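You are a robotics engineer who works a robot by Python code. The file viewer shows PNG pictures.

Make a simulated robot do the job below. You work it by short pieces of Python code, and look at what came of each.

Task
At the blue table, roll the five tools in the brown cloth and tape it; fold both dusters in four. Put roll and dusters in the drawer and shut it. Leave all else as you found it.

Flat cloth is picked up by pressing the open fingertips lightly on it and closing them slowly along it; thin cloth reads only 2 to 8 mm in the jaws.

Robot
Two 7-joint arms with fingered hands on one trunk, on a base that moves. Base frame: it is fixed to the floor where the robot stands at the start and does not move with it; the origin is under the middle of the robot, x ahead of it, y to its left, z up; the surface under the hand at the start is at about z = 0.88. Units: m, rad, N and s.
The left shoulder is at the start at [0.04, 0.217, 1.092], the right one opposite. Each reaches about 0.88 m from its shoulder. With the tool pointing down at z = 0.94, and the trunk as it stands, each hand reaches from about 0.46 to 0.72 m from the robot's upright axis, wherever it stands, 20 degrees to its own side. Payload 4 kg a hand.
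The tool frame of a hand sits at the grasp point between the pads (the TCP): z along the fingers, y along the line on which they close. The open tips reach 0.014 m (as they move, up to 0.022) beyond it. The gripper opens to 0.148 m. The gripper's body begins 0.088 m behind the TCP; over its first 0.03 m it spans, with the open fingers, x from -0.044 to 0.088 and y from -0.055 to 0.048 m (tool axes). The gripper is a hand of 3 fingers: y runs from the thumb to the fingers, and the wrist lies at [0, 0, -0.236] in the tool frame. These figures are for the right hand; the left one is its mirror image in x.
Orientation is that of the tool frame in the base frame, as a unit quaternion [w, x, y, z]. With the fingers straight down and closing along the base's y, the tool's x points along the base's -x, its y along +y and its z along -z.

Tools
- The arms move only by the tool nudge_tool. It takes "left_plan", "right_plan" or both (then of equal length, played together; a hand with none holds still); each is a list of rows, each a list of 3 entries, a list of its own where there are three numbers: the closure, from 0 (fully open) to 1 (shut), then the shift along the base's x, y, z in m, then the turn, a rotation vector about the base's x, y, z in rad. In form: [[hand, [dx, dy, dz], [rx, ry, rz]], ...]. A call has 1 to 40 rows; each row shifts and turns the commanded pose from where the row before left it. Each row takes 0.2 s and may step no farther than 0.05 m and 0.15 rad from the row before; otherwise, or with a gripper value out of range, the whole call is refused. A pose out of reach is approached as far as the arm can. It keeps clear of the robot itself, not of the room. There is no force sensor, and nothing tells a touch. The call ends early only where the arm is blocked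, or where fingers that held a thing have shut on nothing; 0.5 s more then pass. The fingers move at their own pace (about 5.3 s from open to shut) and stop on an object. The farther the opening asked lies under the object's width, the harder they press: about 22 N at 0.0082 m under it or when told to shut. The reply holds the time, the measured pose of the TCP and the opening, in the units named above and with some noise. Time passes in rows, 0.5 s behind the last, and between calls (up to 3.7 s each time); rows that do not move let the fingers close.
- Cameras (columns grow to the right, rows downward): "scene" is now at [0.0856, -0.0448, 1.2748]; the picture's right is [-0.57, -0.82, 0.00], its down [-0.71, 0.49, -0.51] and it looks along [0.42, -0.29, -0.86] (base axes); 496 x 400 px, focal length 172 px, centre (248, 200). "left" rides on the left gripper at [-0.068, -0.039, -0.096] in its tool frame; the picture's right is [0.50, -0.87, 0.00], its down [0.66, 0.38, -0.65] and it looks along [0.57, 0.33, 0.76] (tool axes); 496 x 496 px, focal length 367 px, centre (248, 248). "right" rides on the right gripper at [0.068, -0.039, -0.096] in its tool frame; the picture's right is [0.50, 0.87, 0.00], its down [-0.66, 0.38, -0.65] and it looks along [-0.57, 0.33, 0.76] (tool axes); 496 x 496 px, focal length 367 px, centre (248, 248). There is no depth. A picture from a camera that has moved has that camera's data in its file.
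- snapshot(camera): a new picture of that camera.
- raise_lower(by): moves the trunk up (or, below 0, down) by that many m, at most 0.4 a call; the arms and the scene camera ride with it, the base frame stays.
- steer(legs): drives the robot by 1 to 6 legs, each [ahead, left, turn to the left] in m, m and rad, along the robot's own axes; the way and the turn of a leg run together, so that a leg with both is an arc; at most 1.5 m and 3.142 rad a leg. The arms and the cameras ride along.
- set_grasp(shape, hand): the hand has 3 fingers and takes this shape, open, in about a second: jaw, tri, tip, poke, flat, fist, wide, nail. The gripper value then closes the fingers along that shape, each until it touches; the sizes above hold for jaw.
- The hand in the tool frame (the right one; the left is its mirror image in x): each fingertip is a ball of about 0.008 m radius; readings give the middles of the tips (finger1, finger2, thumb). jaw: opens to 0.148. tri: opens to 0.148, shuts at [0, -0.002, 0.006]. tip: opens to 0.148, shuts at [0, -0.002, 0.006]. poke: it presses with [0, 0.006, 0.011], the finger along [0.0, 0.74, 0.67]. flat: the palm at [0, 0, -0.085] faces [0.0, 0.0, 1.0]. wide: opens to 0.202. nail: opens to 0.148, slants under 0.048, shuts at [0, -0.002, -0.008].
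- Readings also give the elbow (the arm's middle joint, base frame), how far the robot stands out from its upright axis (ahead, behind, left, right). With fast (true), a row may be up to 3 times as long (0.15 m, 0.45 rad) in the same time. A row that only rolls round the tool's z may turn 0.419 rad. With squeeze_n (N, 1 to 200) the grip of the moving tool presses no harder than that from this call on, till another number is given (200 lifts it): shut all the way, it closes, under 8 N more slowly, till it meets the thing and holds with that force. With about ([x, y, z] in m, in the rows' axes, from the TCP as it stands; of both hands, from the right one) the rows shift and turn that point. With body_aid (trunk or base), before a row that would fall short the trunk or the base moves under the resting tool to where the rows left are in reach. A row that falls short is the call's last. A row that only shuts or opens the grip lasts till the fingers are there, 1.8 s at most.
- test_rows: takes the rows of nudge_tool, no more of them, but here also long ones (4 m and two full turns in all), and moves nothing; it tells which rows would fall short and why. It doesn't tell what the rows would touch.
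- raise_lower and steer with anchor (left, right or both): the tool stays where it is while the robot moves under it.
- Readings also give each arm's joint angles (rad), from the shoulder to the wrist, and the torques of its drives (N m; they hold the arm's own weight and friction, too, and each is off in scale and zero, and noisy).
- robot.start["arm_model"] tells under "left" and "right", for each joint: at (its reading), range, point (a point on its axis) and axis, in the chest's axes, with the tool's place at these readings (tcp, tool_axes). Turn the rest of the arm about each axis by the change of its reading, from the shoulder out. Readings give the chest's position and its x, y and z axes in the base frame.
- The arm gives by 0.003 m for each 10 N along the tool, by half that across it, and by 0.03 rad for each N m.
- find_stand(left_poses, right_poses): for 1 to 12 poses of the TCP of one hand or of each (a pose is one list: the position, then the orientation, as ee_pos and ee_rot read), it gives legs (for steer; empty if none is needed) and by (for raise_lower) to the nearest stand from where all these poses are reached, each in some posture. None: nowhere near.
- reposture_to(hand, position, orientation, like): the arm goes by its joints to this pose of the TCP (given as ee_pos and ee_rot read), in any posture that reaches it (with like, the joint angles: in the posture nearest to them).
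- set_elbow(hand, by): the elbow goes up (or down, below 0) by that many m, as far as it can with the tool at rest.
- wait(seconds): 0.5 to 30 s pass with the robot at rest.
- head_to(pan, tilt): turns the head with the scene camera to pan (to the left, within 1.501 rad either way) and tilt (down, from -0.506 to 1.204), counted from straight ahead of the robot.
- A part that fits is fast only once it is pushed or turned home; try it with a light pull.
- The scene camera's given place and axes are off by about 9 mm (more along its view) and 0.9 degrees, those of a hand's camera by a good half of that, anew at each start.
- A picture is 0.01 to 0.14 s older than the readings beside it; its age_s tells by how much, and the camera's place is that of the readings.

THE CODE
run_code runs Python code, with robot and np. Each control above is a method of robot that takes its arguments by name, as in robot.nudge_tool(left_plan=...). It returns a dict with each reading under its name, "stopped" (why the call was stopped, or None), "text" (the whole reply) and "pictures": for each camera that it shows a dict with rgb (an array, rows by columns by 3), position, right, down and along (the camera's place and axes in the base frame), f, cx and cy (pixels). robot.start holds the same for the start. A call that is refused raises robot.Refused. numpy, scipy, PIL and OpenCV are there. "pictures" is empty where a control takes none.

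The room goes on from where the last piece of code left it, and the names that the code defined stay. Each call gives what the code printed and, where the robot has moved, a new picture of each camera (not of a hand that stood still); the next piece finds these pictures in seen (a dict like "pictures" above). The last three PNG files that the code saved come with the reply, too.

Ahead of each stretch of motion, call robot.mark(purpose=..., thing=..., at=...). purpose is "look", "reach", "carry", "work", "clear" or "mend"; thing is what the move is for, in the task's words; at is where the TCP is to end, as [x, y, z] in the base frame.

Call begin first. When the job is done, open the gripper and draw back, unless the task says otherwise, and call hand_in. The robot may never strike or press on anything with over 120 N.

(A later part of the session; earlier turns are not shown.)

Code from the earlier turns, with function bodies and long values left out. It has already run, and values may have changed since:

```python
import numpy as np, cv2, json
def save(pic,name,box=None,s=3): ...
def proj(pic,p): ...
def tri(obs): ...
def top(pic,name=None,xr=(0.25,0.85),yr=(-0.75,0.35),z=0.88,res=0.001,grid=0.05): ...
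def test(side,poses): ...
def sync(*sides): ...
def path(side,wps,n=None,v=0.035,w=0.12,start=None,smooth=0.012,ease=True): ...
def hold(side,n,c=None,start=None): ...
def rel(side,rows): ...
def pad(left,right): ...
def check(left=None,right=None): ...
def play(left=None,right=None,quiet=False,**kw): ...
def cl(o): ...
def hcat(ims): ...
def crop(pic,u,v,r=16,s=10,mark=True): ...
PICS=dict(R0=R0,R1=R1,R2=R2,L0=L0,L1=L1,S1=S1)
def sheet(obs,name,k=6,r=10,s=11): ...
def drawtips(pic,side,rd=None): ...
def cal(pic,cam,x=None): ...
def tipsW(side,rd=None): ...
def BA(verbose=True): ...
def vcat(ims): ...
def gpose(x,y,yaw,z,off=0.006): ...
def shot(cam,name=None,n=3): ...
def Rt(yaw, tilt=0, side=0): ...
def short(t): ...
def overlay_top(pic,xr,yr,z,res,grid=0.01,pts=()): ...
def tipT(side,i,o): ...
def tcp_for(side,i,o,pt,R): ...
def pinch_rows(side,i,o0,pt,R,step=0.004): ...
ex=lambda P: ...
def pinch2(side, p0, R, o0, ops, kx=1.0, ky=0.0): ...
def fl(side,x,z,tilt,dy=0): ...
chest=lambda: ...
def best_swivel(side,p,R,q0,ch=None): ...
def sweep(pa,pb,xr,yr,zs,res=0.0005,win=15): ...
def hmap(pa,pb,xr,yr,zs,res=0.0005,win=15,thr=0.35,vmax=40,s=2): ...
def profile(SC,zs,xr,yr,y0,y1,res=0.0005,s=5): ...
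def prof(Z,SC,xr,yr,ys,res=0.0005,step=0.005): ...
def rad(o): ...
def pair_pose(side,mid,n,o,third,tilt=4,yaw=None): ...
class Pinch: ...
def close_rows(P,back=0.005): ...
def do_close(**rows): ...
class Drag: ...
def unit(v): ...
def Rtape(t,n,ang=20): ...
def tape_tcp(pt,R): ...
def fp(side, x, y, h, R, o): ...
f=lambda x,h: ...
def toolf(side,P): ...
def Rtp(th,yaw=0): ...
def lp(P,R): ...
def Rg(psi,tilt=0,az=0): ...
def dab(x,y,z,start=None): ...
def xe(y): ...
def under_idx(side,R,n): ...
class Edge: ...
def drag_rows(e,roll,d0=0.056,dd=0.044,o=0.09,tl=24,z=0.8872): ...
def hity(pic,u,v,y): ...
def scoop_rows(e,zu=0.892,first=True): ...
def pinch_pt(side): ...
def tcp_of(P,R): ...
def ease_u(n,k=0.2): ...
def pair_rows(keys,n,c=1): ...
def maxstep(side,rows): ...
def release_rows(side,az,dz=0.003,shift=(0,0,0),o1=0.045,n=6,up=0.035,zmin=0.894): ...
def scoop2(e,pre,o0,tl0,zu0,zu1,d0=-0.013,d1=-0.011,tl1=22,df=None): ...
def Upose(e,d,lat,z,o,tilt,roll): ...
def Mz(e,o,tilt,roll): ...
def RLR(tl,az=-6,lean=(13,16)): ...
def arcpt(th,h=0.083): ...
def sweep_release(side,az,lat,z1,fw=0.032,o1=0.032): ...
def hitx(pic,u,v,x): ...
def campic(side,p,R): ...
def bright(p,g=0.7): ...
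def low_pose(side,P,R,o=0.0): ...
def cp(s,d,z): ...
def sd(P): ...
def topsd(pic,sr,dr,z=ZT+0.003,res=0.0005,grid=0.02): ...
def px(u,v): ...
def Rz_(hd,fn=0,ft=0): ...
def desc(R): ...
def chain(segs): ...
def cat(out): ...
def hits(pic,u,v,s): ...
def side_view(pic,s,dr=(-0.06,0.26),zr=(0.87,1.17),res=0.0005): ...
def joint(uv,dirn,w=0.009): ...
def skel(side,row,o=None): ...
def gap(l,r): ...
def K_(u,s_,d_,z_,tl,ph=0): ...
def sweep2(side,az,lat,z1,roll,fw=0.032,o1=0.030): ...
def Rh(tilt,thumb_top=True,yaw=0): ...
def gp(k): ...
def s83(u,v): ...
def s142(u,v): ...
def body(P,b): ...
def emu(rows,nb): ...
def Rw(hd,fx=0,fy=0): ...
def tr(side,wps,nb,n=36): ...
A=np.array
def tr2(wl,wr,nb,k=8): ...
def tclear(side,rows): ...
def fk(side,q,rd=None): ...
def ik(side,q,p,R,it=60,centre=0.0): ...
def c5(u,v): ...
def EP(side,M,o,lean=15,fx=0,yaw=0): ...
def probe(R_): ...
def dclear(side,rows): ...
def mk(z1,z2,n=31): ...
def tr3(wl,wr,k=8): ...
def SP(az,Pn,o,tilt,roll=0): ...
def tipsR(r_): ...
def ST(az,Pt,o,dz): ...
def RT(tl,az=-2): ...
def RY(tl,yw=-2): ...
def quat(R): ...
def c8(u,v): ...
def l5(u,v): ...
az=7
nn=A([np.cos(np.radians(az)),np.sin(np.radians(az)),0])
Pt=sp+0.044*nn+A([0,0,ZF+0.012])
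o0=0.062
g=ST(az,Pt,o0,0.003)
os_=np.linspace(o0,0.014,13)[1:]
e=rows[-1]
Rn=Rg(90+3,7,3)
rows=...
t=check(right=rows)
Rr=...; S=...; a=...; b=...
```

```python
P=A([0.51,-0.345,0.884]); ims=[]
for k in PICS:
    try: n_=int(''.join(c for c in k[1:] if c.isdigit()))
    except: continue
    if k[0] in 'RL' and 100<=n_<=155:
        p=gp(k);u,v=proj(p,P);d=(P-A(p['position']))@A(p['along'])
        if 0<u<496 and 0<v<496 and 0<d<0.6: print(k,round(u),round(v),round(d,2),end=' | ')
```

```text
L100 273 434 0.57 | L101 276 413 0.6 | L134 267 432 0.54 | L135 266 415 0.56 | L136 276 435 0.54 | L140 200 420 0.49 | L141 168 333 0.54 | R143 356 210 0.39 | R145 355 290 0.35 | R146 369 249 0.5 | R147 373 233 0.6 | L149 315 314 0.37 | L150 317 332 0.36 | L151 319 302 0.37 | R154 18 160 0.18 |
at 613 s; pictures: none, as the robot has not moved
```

```python
ims=[]
for k in ('L149','L150','L151'):
    p=gp(k);u,v=proj(p,P);u=int(np.clip(u,50,446));v=int(np.clip(v,50,446))
    ims.append(cv2.resize(bright(p['rgb'][v-50:v+50,u-50:u+50]),None,fx=6,fy=6,interpolation=cv2.INTER_CUBIC))
save(hcat(ims),'a.png',s=1)
ims=[]
for k in ('R158','R205','R206','R207'):
    p=gp(k);Q=A([0.222 if k!='R207' else 0.183,-0.36,0.781]);u,v=proj(p,Q);u=int(np.clip(u,30,466));v=int(np.clip(v,30,466))
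    im=p['rgb'][v-30:v+30,u-30:u+30].astype(float)
    g_=im[...,0]; g_=np.clip((g_-np.percentile(g_,2))/(np.percentile(g_,75)-np.percentile(g_,2)),0,1)*255
    ims.append(np.vstack([cv2.resize(im.astype(np.uint8),None,fx=8,fy=8,interpolation=cv2.INTER_CUBIC),cv2.resize(np.dstack([g_]*3).astype(np.uint8),None,fx=8,fy=8,interpolation=cv2.INTER_CUBIC)]))
save(hcat(ims),'b.png',s=1)
```

```text
at 613 s; pictures: a.png, b.png
```

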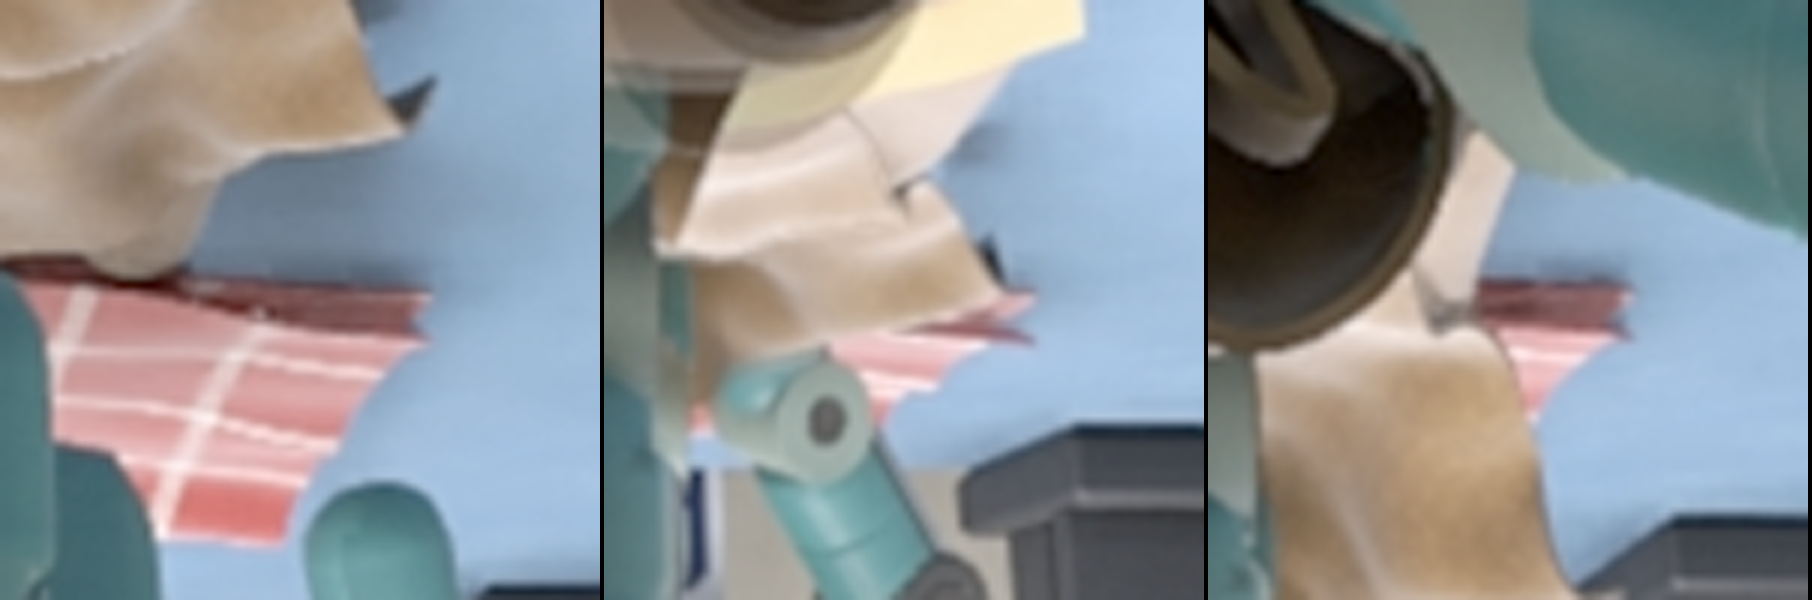

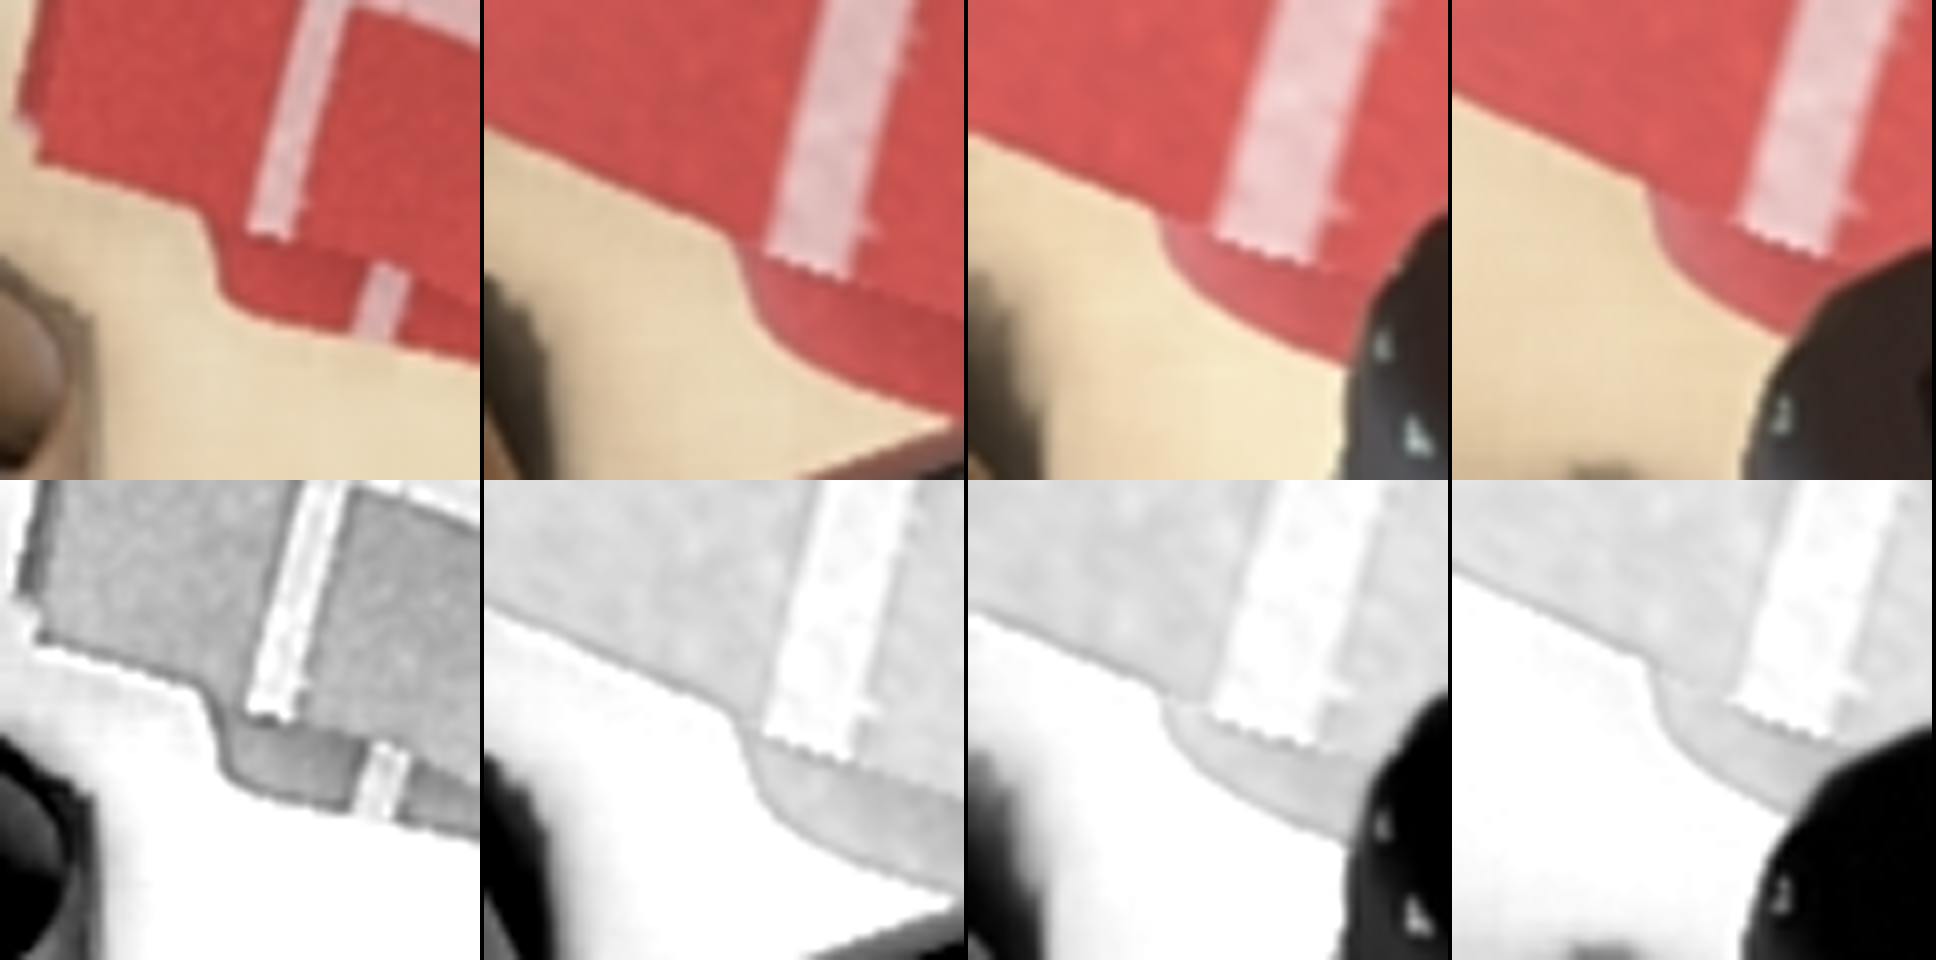

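```python
R25=Rg(90+0,25,0)
rows=path('right',[((0.135,-0.420,0.85),Rg(90+2,10,2),1),((0.175,-0.422,0.915),Rg(90+1,18,1),1),((0.232,-0.425,0.935),R25,1)],v=0.018,w=0.08,smooth=0.015)
t=check(right=rows);print(len(rows),t,dclear('right',rows),tclear('right',rows))
if t.startswith('every'):
    robot.mark(purpose='mend',thing='red duster (tucked corner)',at=[0.232,-0.425,0.935])
    r=play(None,rows)
    S=shot('scene','S208',n=8);Rr=shot('right','R208');L=shot('left','L208',n=6)
    u,v=proj(S,[0.25,-0.42,0.87]).astype(int);a=cv2.resize(bright(S['rgb'][v-30:v+30,u-30:u+30]),None,fx=12,fy=12,interpolation=cv2.INTER_CUBIC)
    u,v=proj(L,[0.25,-0.42,0.87]).astype(int);b=cv2.resize(bright(L['rgb'][v-45:v+45,u-45:u+45])[::-1,::-1],None,fx=8,fy=8,interpolation=cv2.INTER_CUBIC)
    save(hcat([a,b]),'a.png',s=1);save(bright(Rr),'c.png',s=2)
```

```text
15 every row is in reach
right fingertips at the last pose, as now bent (base frame): [[0.229, -0.432, 0.931], [0.229, -0.418, 0.932], [0.243, -0.425, 0.937]] 0.0073 0.072
t=616.6 stopped: None | base [-0.0216, 0.2417, -0.273] chest [-0.0179, 0.2395, 1.091]
  left [0.4588 0.341  0.9998] err mm [-1.2  1.  -0.2] rot [-0.1 -0.  -0. ] open 0.0392 q [ 1.72  0.97 -1.3   2.   -1.92  2.    1.23]
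     tips [[0.4352, 0.3533, 0.9896], [0.4591, 0.3125, 1.0015], [0.483, 0.3534, 0.9907]] tau [17.09, -1.37, 4.36, -2.19, 0.07, -0.14, -0.01]
  right [ 0.2314 -0.4257  0.9355] err mm [-0.6 -0.7  0.5] rot [-0.1  0.2 -0.2] open 0.0148 q [ 1.79  1.63 -1.58  1.67 -1.96  1.62 -0.7 ]
     tips [[0.2289, -0.4323, 0.9313], [0.2285, -0.4181, 0.9327], [0.2426, -0.4252, 0.9364]] tau [6.39, -3.19, 7.93, 0.66, 0.34, -0.28, 0.06]
at 617 s; pictures: scene, right, a.png, c.png
```

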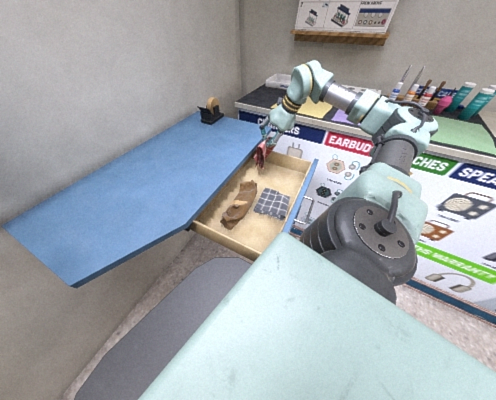

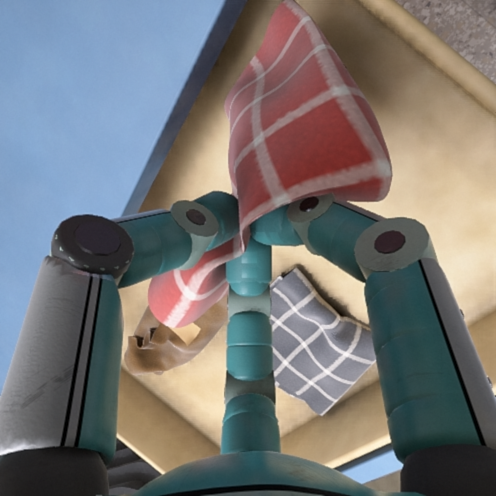

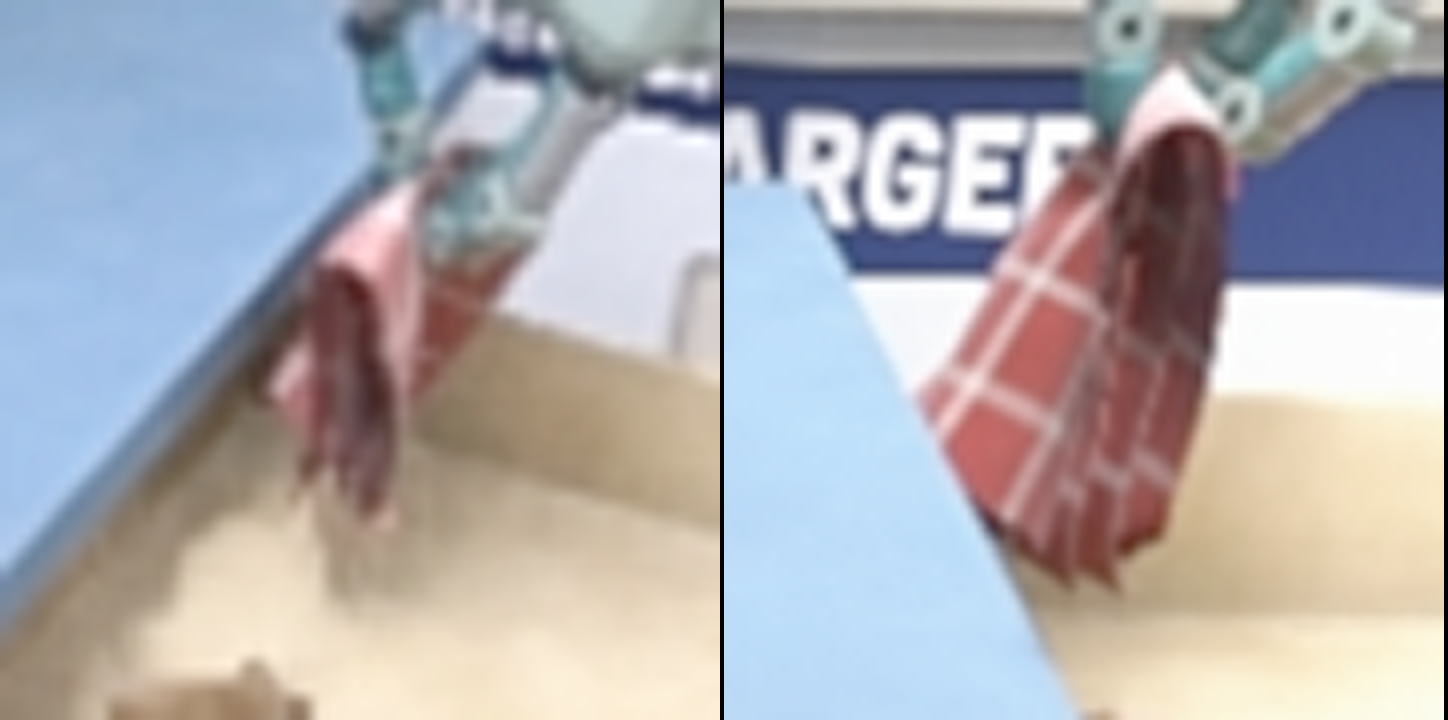

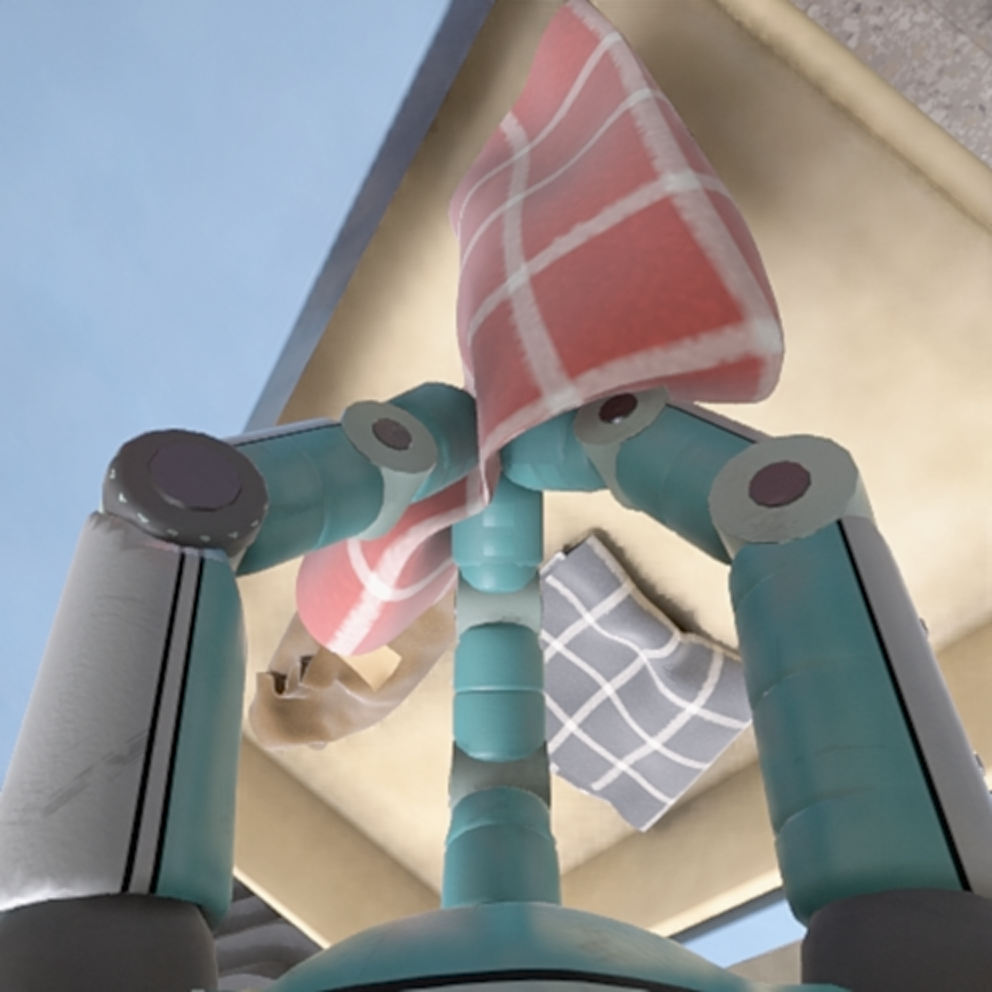

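```python
S=shot('scene','S208',n=20);L=shot('left','L208',n=20)
uS,vS=proj(S,[0.25,-0.42,0.87]).astype(int);uL,vL=proj(L,[0.25,-0.42,0.87]).astype(int)
print(uS,vS,uL,vL)
a=cv2.resize(bright(S['rgb'][vS-5:vS+20,uS-12:uS+13]),None,fx=30,fy=30,interpolation=cv2.INTER_LANCZOS4)
b=cv2.resize(bright(L['rgb'][vL-35:vL+2,uL-18:uL+19],0.55)[::-1,::-1],None,fx=20,fy=20,interpolation=cv2.INTER_LANCZOS4)
save(hcat([a,b]),'a.png',s=1)
def sL(x,y): return (uL+45-(x-724)/8, vL+45-y/8)
def sS(x,y): return (uS-30+x/12, vS-30+y/12)
print(tri([(L,*sL(1165,535)),(S,*sS(385,525))]))
print(tri([(L,*sL(1072,590)),(S,*sS(300,490))]))
print(tri([(L,*sL(1115,590)),(S,*sS(345,515))]))
```

```text
261 155 155 392
(array([ 0.2279, -0.3866,  0.8306]), [[0.2, 0.3], [0.1, 0.2]])
(array([ 0.2575, -0.3887,  0.823 ]), [[2.6, 4.0], [0.9, 2.3]])
(array([ 0.2423, -0.3918,  0.8189]), [[1.8, 2.6], [0.6, 1.5]])
at 617 s; pictures: a.png
```

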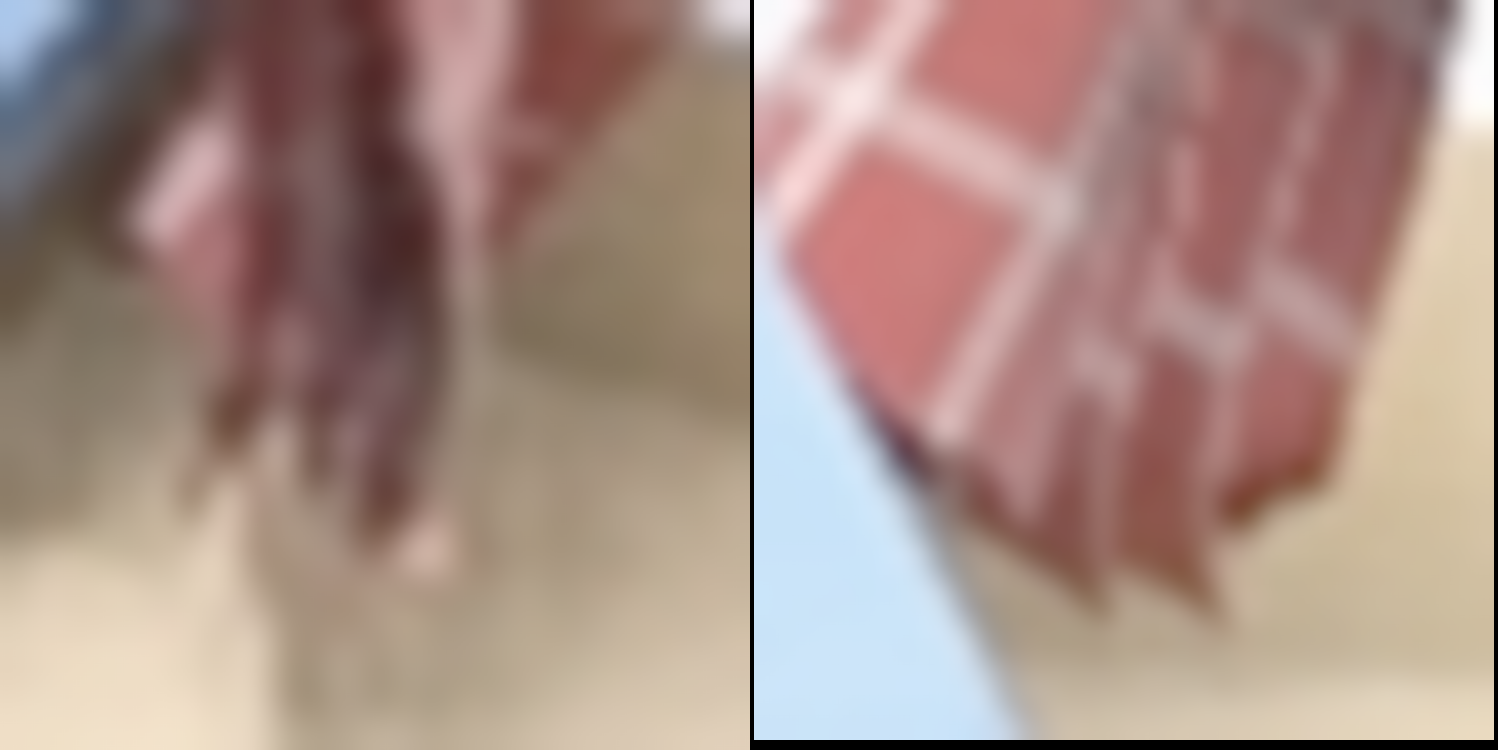

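```python
R34=Rg(90-2,34,-2)
rows=path('right',[((0.243,-0.425,0.900),Rg(90-2,30,-2),1),((0.222,-0.424,0.887),R34,1),((0.190,-0.423,0.866),R34,1),((0.165,-0.422,0.832),R34,1),((0.152,-0.421,0.7985),R34,1)],v=0.012,w=0.06,smooth=0.008)
e=rows[-1]; tp=A(tipsR(e)); Pn=(tp[0]+tp[1])/2; print(tp)
rr=[SP(-2,Pn+A([-0.014*k/5,0,0]),0.006+0.029*k/5,34-8*k/5) for k in range(1,6)]; rr+=[rr[-1]]*2
up=path('right',[(rr[-1][0]+A([0.0,0,0.03]),None,None),((0.16,-0.40,0.925),Rg(90,22,0),None)],start=rr[-1],v=0.02)
t=check(right=rows+rr+up);print(len(rows),t,dclear('right',rows),dclear('right',rr),dclear('right',up),tclear('right',rows+rr+up))
def dwall(rows):
    m=9
    for r_ in rows:
        P,rs=skel('right',r_)
        for lo,hi in [((0.036,-0.535,0.766),(0.066,-0.01,0.85)),((0.06,-0.522,0.766),(0.6,-0.503,0.842))]: m=min(m,(np.linalg.norm(np.maximum(0,np.maximum(A(lo)-P,P-A(hi))),axis=1)-rs).min())
    return round(m,4)
print(dwall(rows),dwall(rr),dwall(up))
```

```text
[[ 0.1518 -0.4279  0.7913]
 [ 0.1523 -0.4141  0.7913]
 [ 0.162  -0.4213  0.798 ]]
20 every row is in reach
right fingertips at the last pose, as now bent (base frame): [[0.157, -0.407, 0.921], [0.157, -0.393, 0.922], [0.171, -0.4, 0.926]] 0.004 0.0073 0.0122 0.0484
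0.0046 0.0088 0.0179
at 617 s; pictures: scene
```

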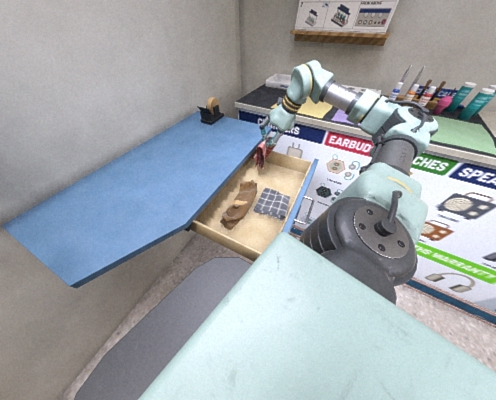

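```python
R31=Rg(90-2,31,-2)
rows=path('right',[((0.243,-0.425,0.900),Rg(90-2,30,-2),1),((0.222,-0.424,0.887),R34,1),((0.190,-0.423,0.866),R34,1),((0.163,-0.422,0.832),R34,1),((0.149,-0.421,0.7985),R31,1)],v=0.012,w=0.06,smooth=0.008)
t=check(right=rows);print(t,dwall(rows))
if t.startswith('every'):
    robot.mark(purpose='carry',thing='red duster',at=[0.149,-0.421,0.7985])
    r=play(None,rows)
    S=shot('scene','S209',n=8);Rr=shot('right','R209');L=shot('left','L209',n=6)
    a=top(Rr,None,(0.08,0.33),(-0.53,-0.30),z=0.785,res=0.0004)
    b=top(S,None,(0.08,0.33),(-0.53,-0.30),z=0.785,res=0.0004)
    save(bright(hcat([a,b])),'a.png',s=1);save(bright(Rr),'c.png',s=2)
```

```text
every row is in reach
right fingertips at the last pose, as now bent (base frame): [[0.146, -0.428, 0.795], [0.146, -0.414, 0.795], [0.16, -0.422, 0.801]] 0.0087
t=621.4 stopped: None | base [-0.0216, 0.2417, -0.273] chest [-0.0185, 0.2396, 1.091]
  left [0.4588 0.3409 0.9998] err mm [-1.2  0.9 -0.2] rot [-0.1 -0.  -0. ] open 0.0392 q [ 1.72  0.97 -1.3   2.   -1.92  2.    1.22]
     tips [[0.4352, 0.3532, 0.9896], [0.4591, 0.3124, 1.0015], [0.483, 0.3533, 0.9907]] tau [16.94, -1.48, 4.56, -1.93, 0.05, -0.16, -0.01]
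  right [ 0.1481 -0.4208  0.7991] err mm [-0.9  0.2  0.6] rot [-0.   0.3 -0.3] open 0.0148 q [ 1.81  1.91 -2.    1.81 -1.78  1.03 -0.67]
     tips [[0.1458, -0.4273, 0.7947], [0.1458, -0.4131, 0.796], [0.1591, -0.4207, 0.8011]] tau [1.58, -3.38, 8.5, 1.41, 0.22, -0.27, -0.01]
at 621 s; pictures: scene, right, a.png, c.png
```

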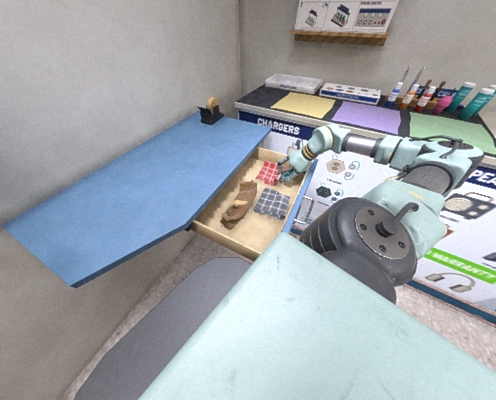

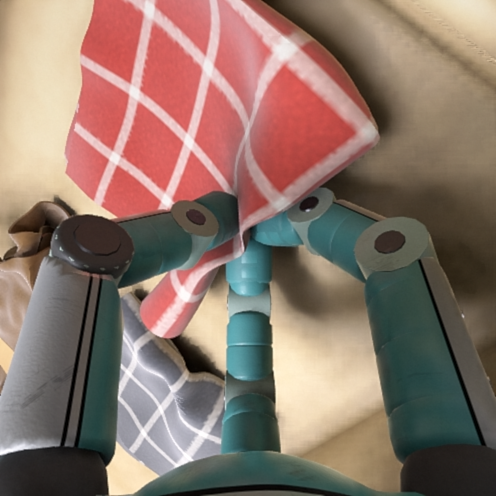

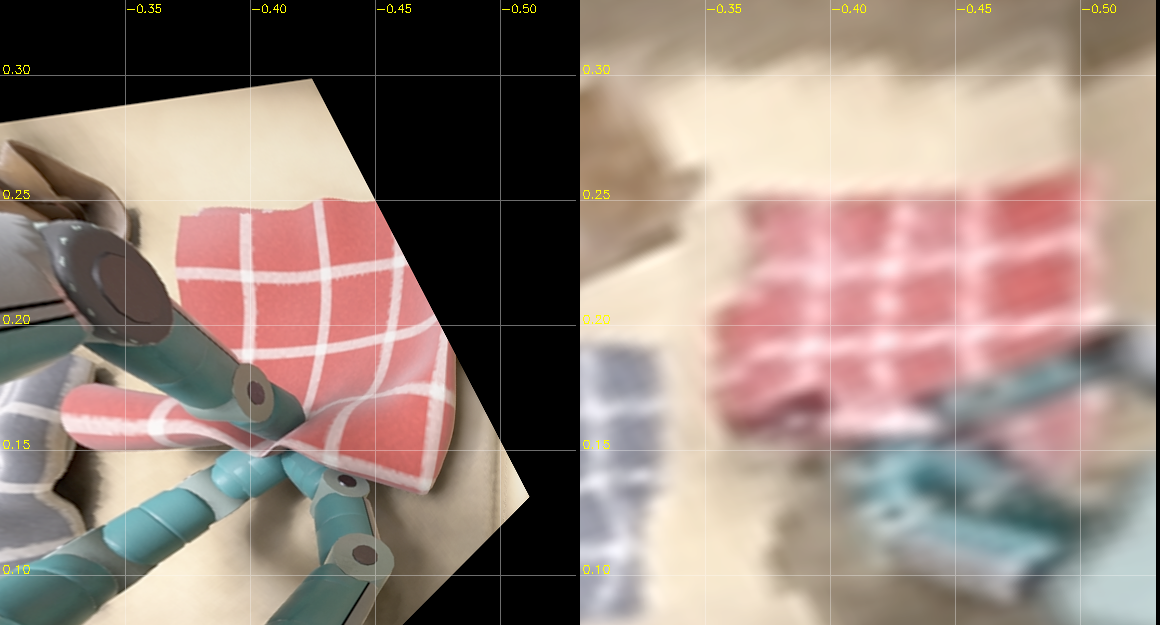

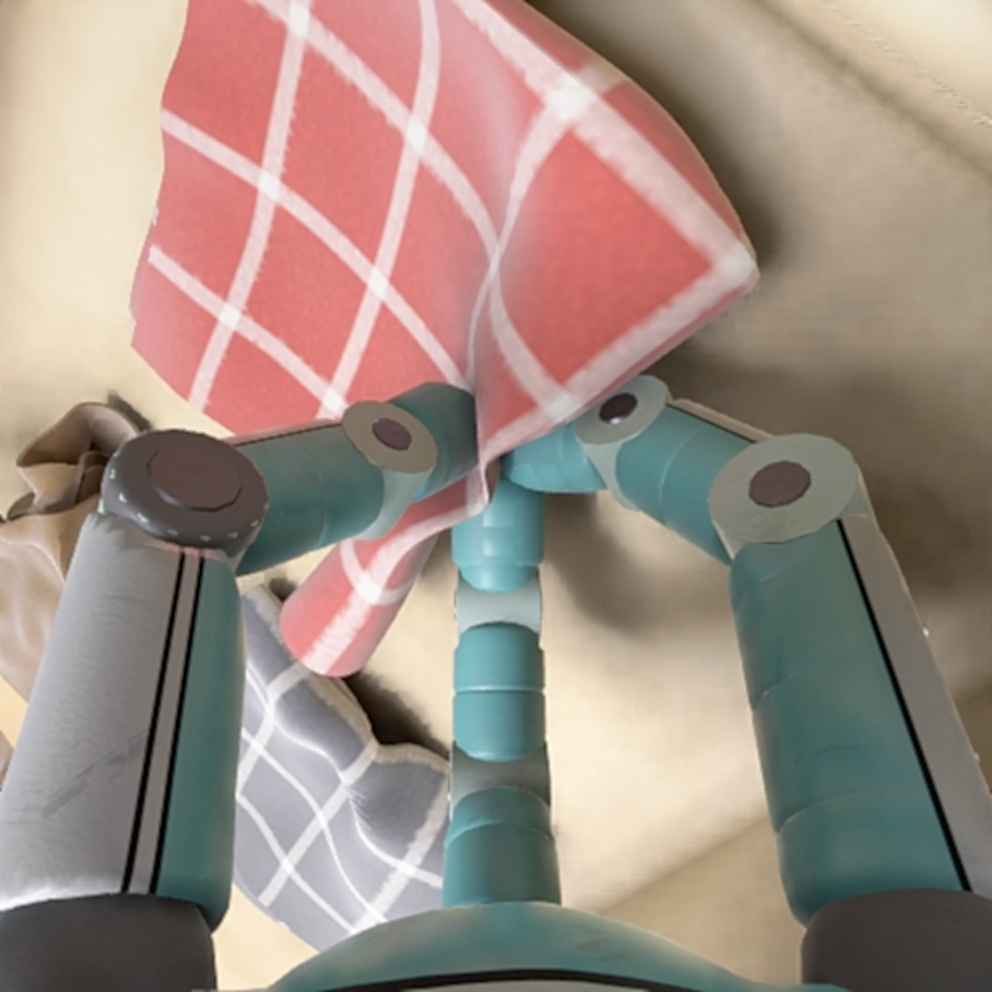

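```python
S=shot('scene','S209',n=20);L=shot('left','L209',n=12)
uS,vS=proj(S,[0.215,-0.38,0.785]).astype(int);uL,vL=proj(L,[0.20,-0.38,0.79]).astype(int)
a=cv2.resize(bright(S['rgb'][vS-15:vS+12,uS-12:uS+20]),None,fx=28,fy=28,interpolation=cv2.INTER_LANCZOS4)
b=cv2.resize(bright(L['rgb'][vL-20:vL+28,uL-28:uL+28],0.8)[::-1,::-1],None,fx=16,fy=16,interpolation=cv2.INTER_LANCZOS4)
save(hcat([a,b]),'a.png',s=1)
a=top(gp('S205'),None,(0.10,0.30),(-0.53,-0.32),z=0.781,res=0.0004)
b=top(S,None,(0.10,0.30),(-0.53,-0.32),z=0.781,res=0.0004)
save(bright(hcat([a,b])),'b.png',s=1)
```

```text
at 621 s; pictures: a.png, b.png
```

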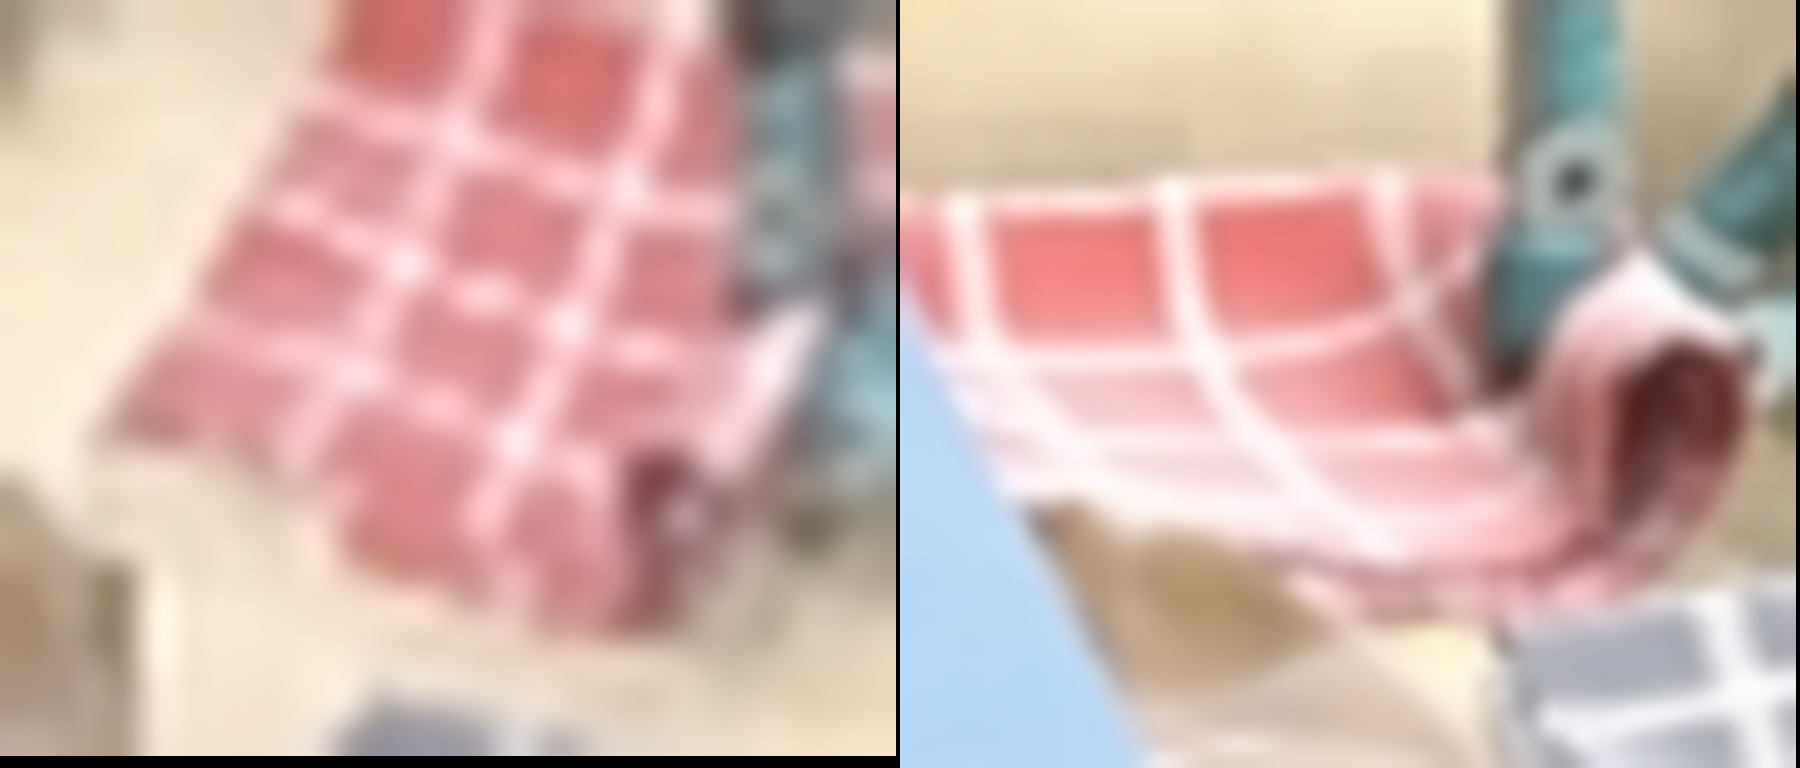

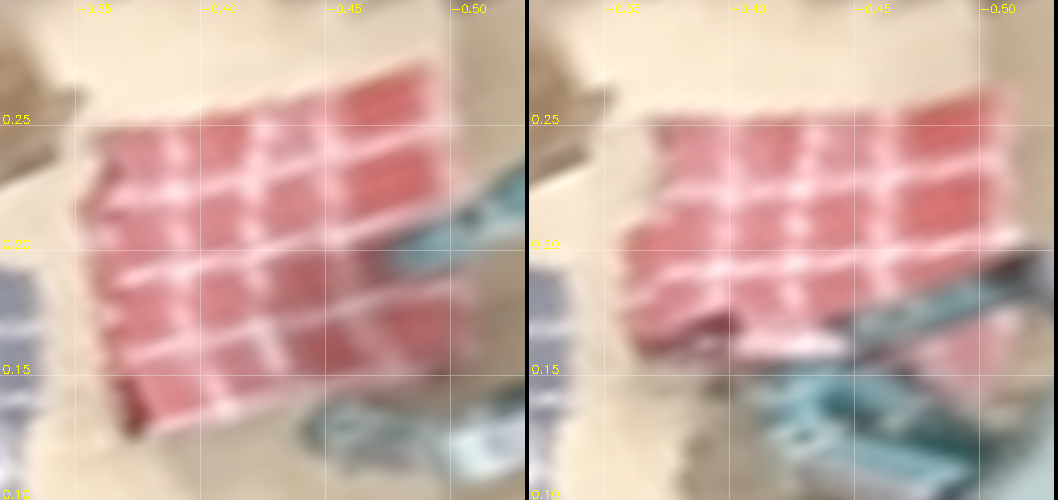

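```python
def RB(tl,yw=-2): return Rg(90+yw,-tl,yw)
for x in (0.19,0.20,0.21,0.22):
    for tl in (5,10,15,20,25):
        print(x,tl,tclear('right',[(A([x,-0.421,0.7985]),RB(tl),cl(0.015))]),tclear('right',[(A([x+0.005,-0.421,0.80]),RB(tl),cl(0.035))]),end=' | ')
    print()
print([j['range'] for j in robot.start['arm_model']['right']['joints']] if 'joints' in robot.start['arm_model']['right'] else robot.start['arm_model']['right'])
```

```text
0.19 5 0.0402 0.0362 | 0.19 10 0.0301 0.0261 | 0.19 15 0.0204 0.0161 | 0.19 20 0.0113 0.0067 | 0.19 25 0.0037 -0.0013 | 
0.2 5 0.031 0.0269 | 0.2 10 0.0209 0.0171 | 0.2 15 0.0109 0.0069 | 0.2 20 0.0015 -0.0029 | 0.2 25 -0.0063 -0.0113 | 
0.21 5 0.0222 0.0173 | 0.21 10 0.012 0.0088 | 0.21 15 0.0018 -0.0014 | 0.21 20 -0.0081 -0.0116 | 0.21 25 -0.0163 -0.0213 | 
0.22 5 0.014 0.0082 | 0.22 10 0.004 0.0018 | 0.22 15 -0.0061 -0.0075 | 0.22 20 -0.016 -0.0153 | 0.22 25 -0.022 -0.022 | 
{'at': [-0.1103, 2.32775, 0.05271, 1.57027, -1.38387, 1.80676, 1.04214], 'range': [[-1.15192, 2.96706], [-0.40143, 2.56563], [-2.56563, 2.56563], [0.03491, 2.51327], [-2.86234, 2.86234], [-2.86234, 2.86234], [-3.00197, 3.00197]], 'point': [[0.0358, -0.1443, 0.0012], [0.0358, -0.2144, 0.0014], [0.0438, -0.2939, 0.0763], [0.0925, -0.4784, 0.2492], [0.1833, -0.497, 0.2637], [0.3716, -0.4903, 0.2509], [0.372, -0.4904, 0.1959]], 'axis': [[0.0, -1.0, 0.0019], [-0.9943, 0.0002, 0.1063], [0.073, -0.7257, 0.6842], [0.0248, 0.6871, 0.7261], [0.9971, 0.0357, -0.0679], [0.441, 0.7459, -0.4992], [0.0071, -0.0029, -1.0]], 'slides': [False, False, False, False, False, False, False], 'tcp': [0.3733, -0.491, 0.0152], 'tool_axes': [[-1.0, 0.0009, -0.0071], [0.0009, 1.0, -0.0028], [0.0071, -0.0029, -1.0]]}
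at 621 s; pictures: none, as the robot has not moved
```

```python
rows=path('right',[((0.143,-0.421,0.85),Rg(88,18,-2),1),((0.128,-0.422,0.905),RB(5),1),((0.118,-0.423,0.928),RB(22),1)],v=0.018,w=0.09,smooth=0.012)
lay=path('right',[((0.118,-0.423,0.902),RB(24),1),((0.138,-0.423,0.888),RB(26),1),((0.168,-0.423,0.863),RB(24),1),((0.188,-0.423,0.83),RB(18),1),((0.197,-0.423,0.7985),RB(14),1)],start=rows[-1],v=0.012,w=0.06,smooth=0.008)
t=check(right=rows+lay);print(len(rows),t,dwall(rows+lay),tclear('right',rows+lay))
if t.startswith('every'):
    robot.mark(purpose='mend',thing='red duster (tucked corner)',at=[0.118,-0.423,0.928])
    r=play(None,rows)
    S=shot('scene','S210',n=12);Rr=shot('right','R210');L=shot('left','L210',n=10)
    uS,vS=proj(S,[0.11,-0.41,0.86]).astype(int);a=cv2.resize(bright(S['rgb'][vS-30:vS+30,uS-30:uS+30]),None,fx=12,fy=12,interpolation=cv2.INTER_CUBIC)
    uL,vL=proj(L,[0.11,-0.41,0.86]).astype(int);b=cv2.resize(bright(L['rgb'][vL-45:vL+45,uL-45:uL+45])[::-1,::-1],None,fx=8,fy=8,interpolation=cv2.INTER_CUBIC)
    save(hcat([a,b]),'a.png',s=1);save(bright(Rr),'c.png',s=2)
```

```text
15 every row is in reach
right fingertips at the last pose, as now bent (base frame): [[0.192, -0.43, 0.797], [0.193, -0.416, 0.798], [0.206, -0.423, 0.793]] 0.0122 0.0156
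t=624.7 stopped: None | base [-0.0216, 0.2417, -0.273] chest [-0.0177, 0.2395, 1.091]
  left [0.4586 0.3411 0.9999] err mm [-1.4  1.1 -0.1] rot [-0.1 -0.  -0. ] open 0.0392 q [ 1.72  0.97 -1.3   2.   -1.92  2.    1.23]
     tips [[0.435, 0.3534, 0.9897], [0.4589, 0.3126, 1.0016], [0.4828, 0.3535, 0.9908]] tau [16.76, -1.16, 4.34, -2.12, 0.1, -0.11, -0.13]
  right [ 0.1176 -0.4233  0.9287] err mm [-0.4 -0.3  0.7] rot [-0.2  0.2 -0.1] open 0.0144 q [ 2.01  1.43 -1.9   1.52 -2.89  2.87 -1.47]
     tips [[0.1126, -0.4297, 0.9276], [0.1139, -0.4156, 0.9289], [0.1266, -0.4233, 0.9224]] tau [8.71, -7.13, 7.73, 0.24, 0.12, -0.03, 0.08]
at 625 s; pictures: scene, right, a.png, c.png
```

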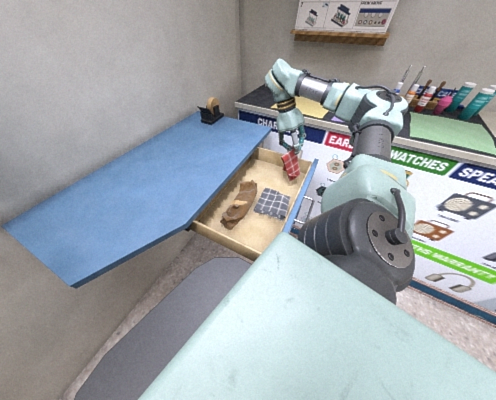

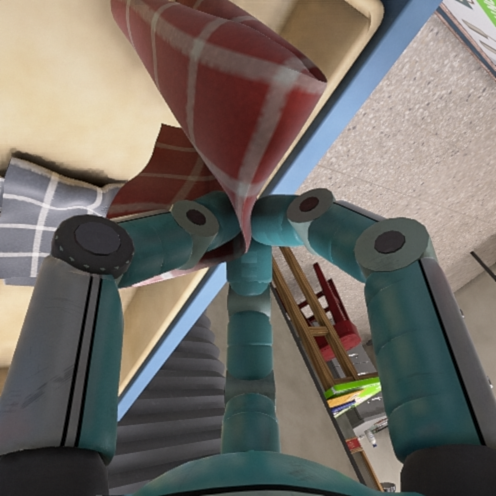

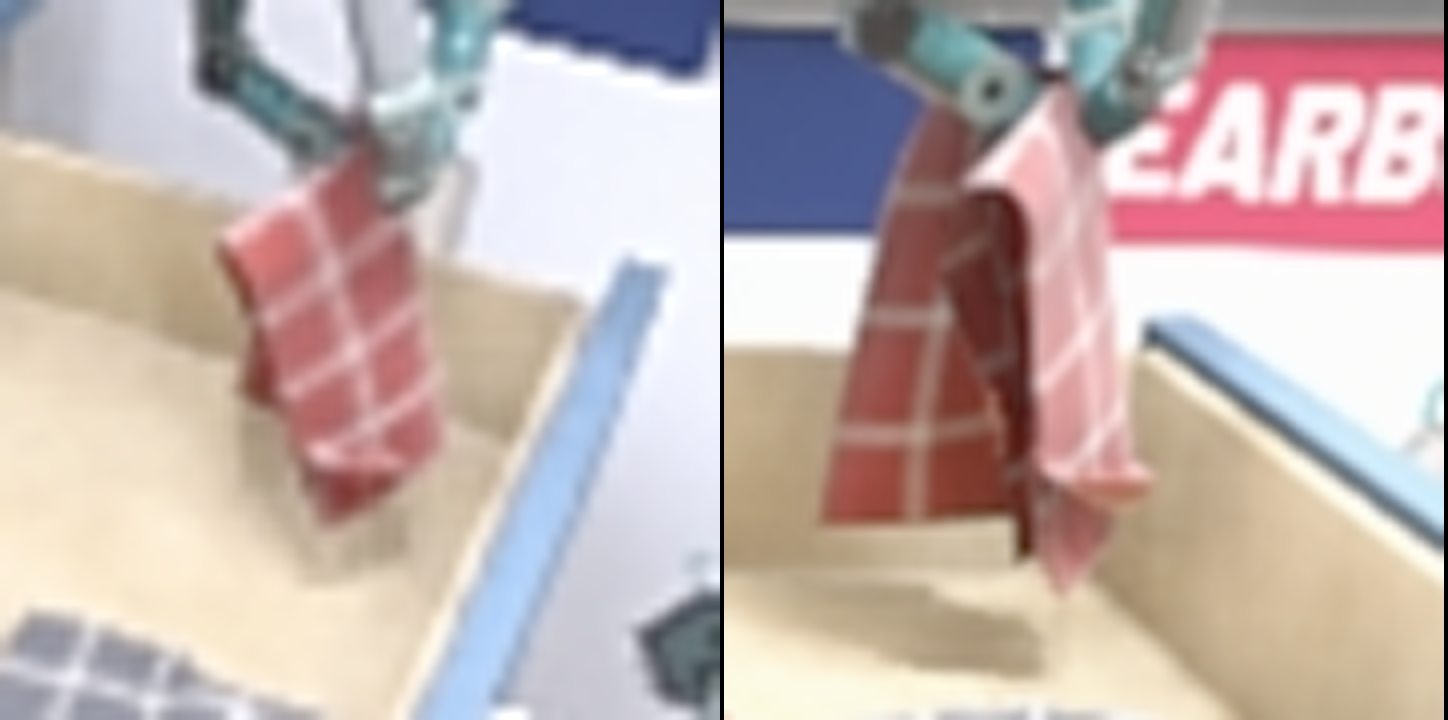

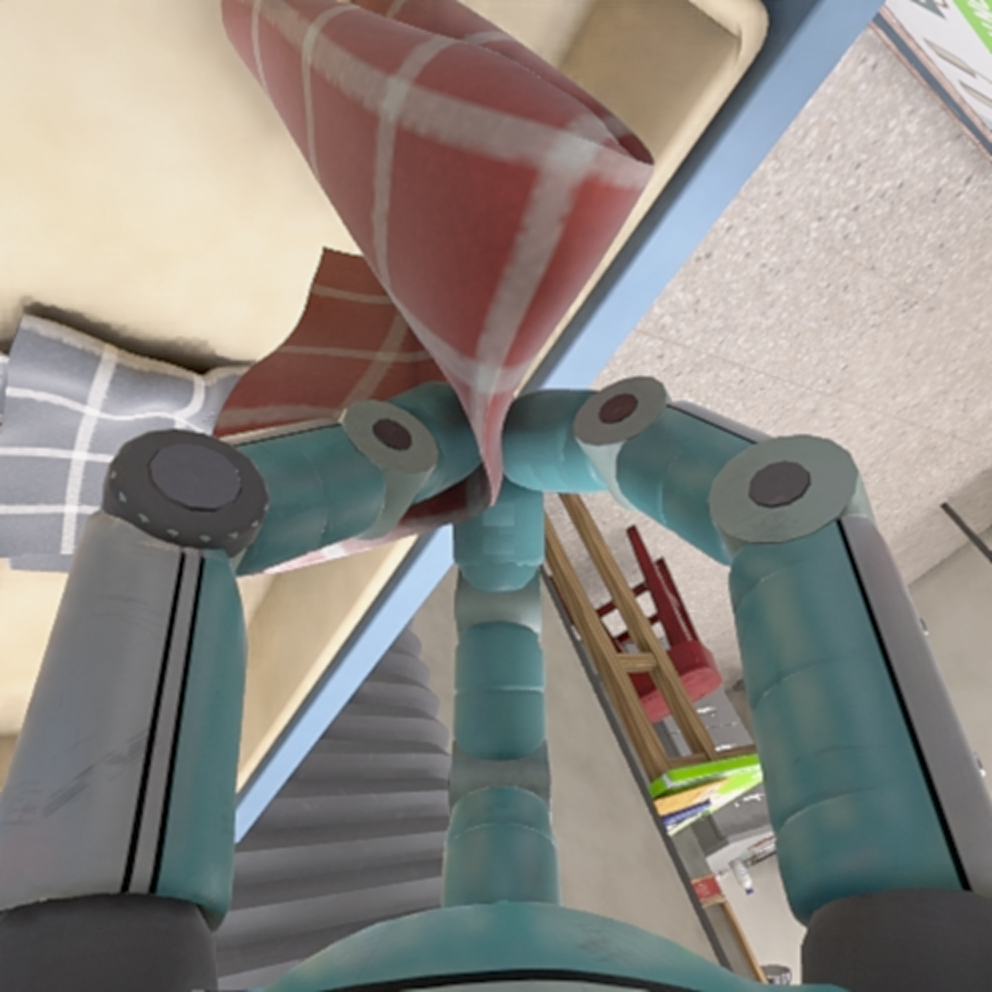

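```python
def sL(x,y): return (uL+45-(x-724)/8, vL+45-y/8)
def sS(x,y): return (uS-30+x/12, vS-30+y/12)
print('left corner 4',tri([(L,*sL(1022,562)),(Rr,325/2,249/2)]))
print('left corner 2',tri([(L,*sL(1065,598)),(S,*sS(328,527))]))
print('right corner',tri([(L,*sL(822,526)),(S,*sS(240,392))]))
print('flap tip',tri([(L,*sL(1155,478)),(S,*sS(405,465))]))
print(hitx(L,*sL(822,526),0.15) if False else hity(L,*sL(822,526),-0.45),hity(L,*sL(822,526),-0.47))
```

```text
left corner 4 (array([ 0.1164, -0.3946,  0.8081]), [[-1.2, 0.5], [-3.8, -3.0]])
left corner 2 (array([ 0.1056, -0.3972,  0.7982]), [[0.8, 1.0], [0.2, 0.6]])
right corner (array([ 0.1577, -0.4564,  0.799 ]), [[0.2, 0.3], [0.1, 0.2]])
flap tip (array([ 0.0864, -0.4016,  0.8308]), [[0.7, 0.9], [0.2, 0.6]])
[ 0.1592 -0.45    0.8002] [ 0.1524 -0.47    0.7941]
at 625 s; pictures: none, as the robot has not moved
```

```python
def RC(tl,yw,az=-2): return Rg(90+yw,-tl,az)
lay=path('right',[((0.098,-0.420,0.916),RC(18,-38,10),1),((0.100,-0.420,0.908),RC(18,-38,10),1),((0.135,-0.421,0.901),RC(22,-30,5),1),((0.175,-0.422,0.884),RC(22,-14),1),((0.208,-0.422,0.855),RC(17,-4),1)],v=0.012,w=0.10,smooth=0.007)
lay2=path('right',[((0.213,-0.422,0.83),RC(12,-2),1),((0.213,-0.422,0.7985),RC(8,-2),1)],start=lay[-1],v=0.012,w=0.06,smooth=0.008)
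t=check(right=lay+lay2);print(len(lay),t,dwall(lay+lay2),tclear('right',lay),tclear('right',[(a,b,cl(0.016)) for a,b,c in lay+lay2]))
```

```text
23 every row is in reach
right fingertips at the last pose, as now bent (base frame): [[0.208, -0.429, 0.797], [0.208, -0.415, 0.798], [0.223, -0.423, 0.795]] 0.0342 0.0295 0.0135
at 625 s; pictures: scene
```

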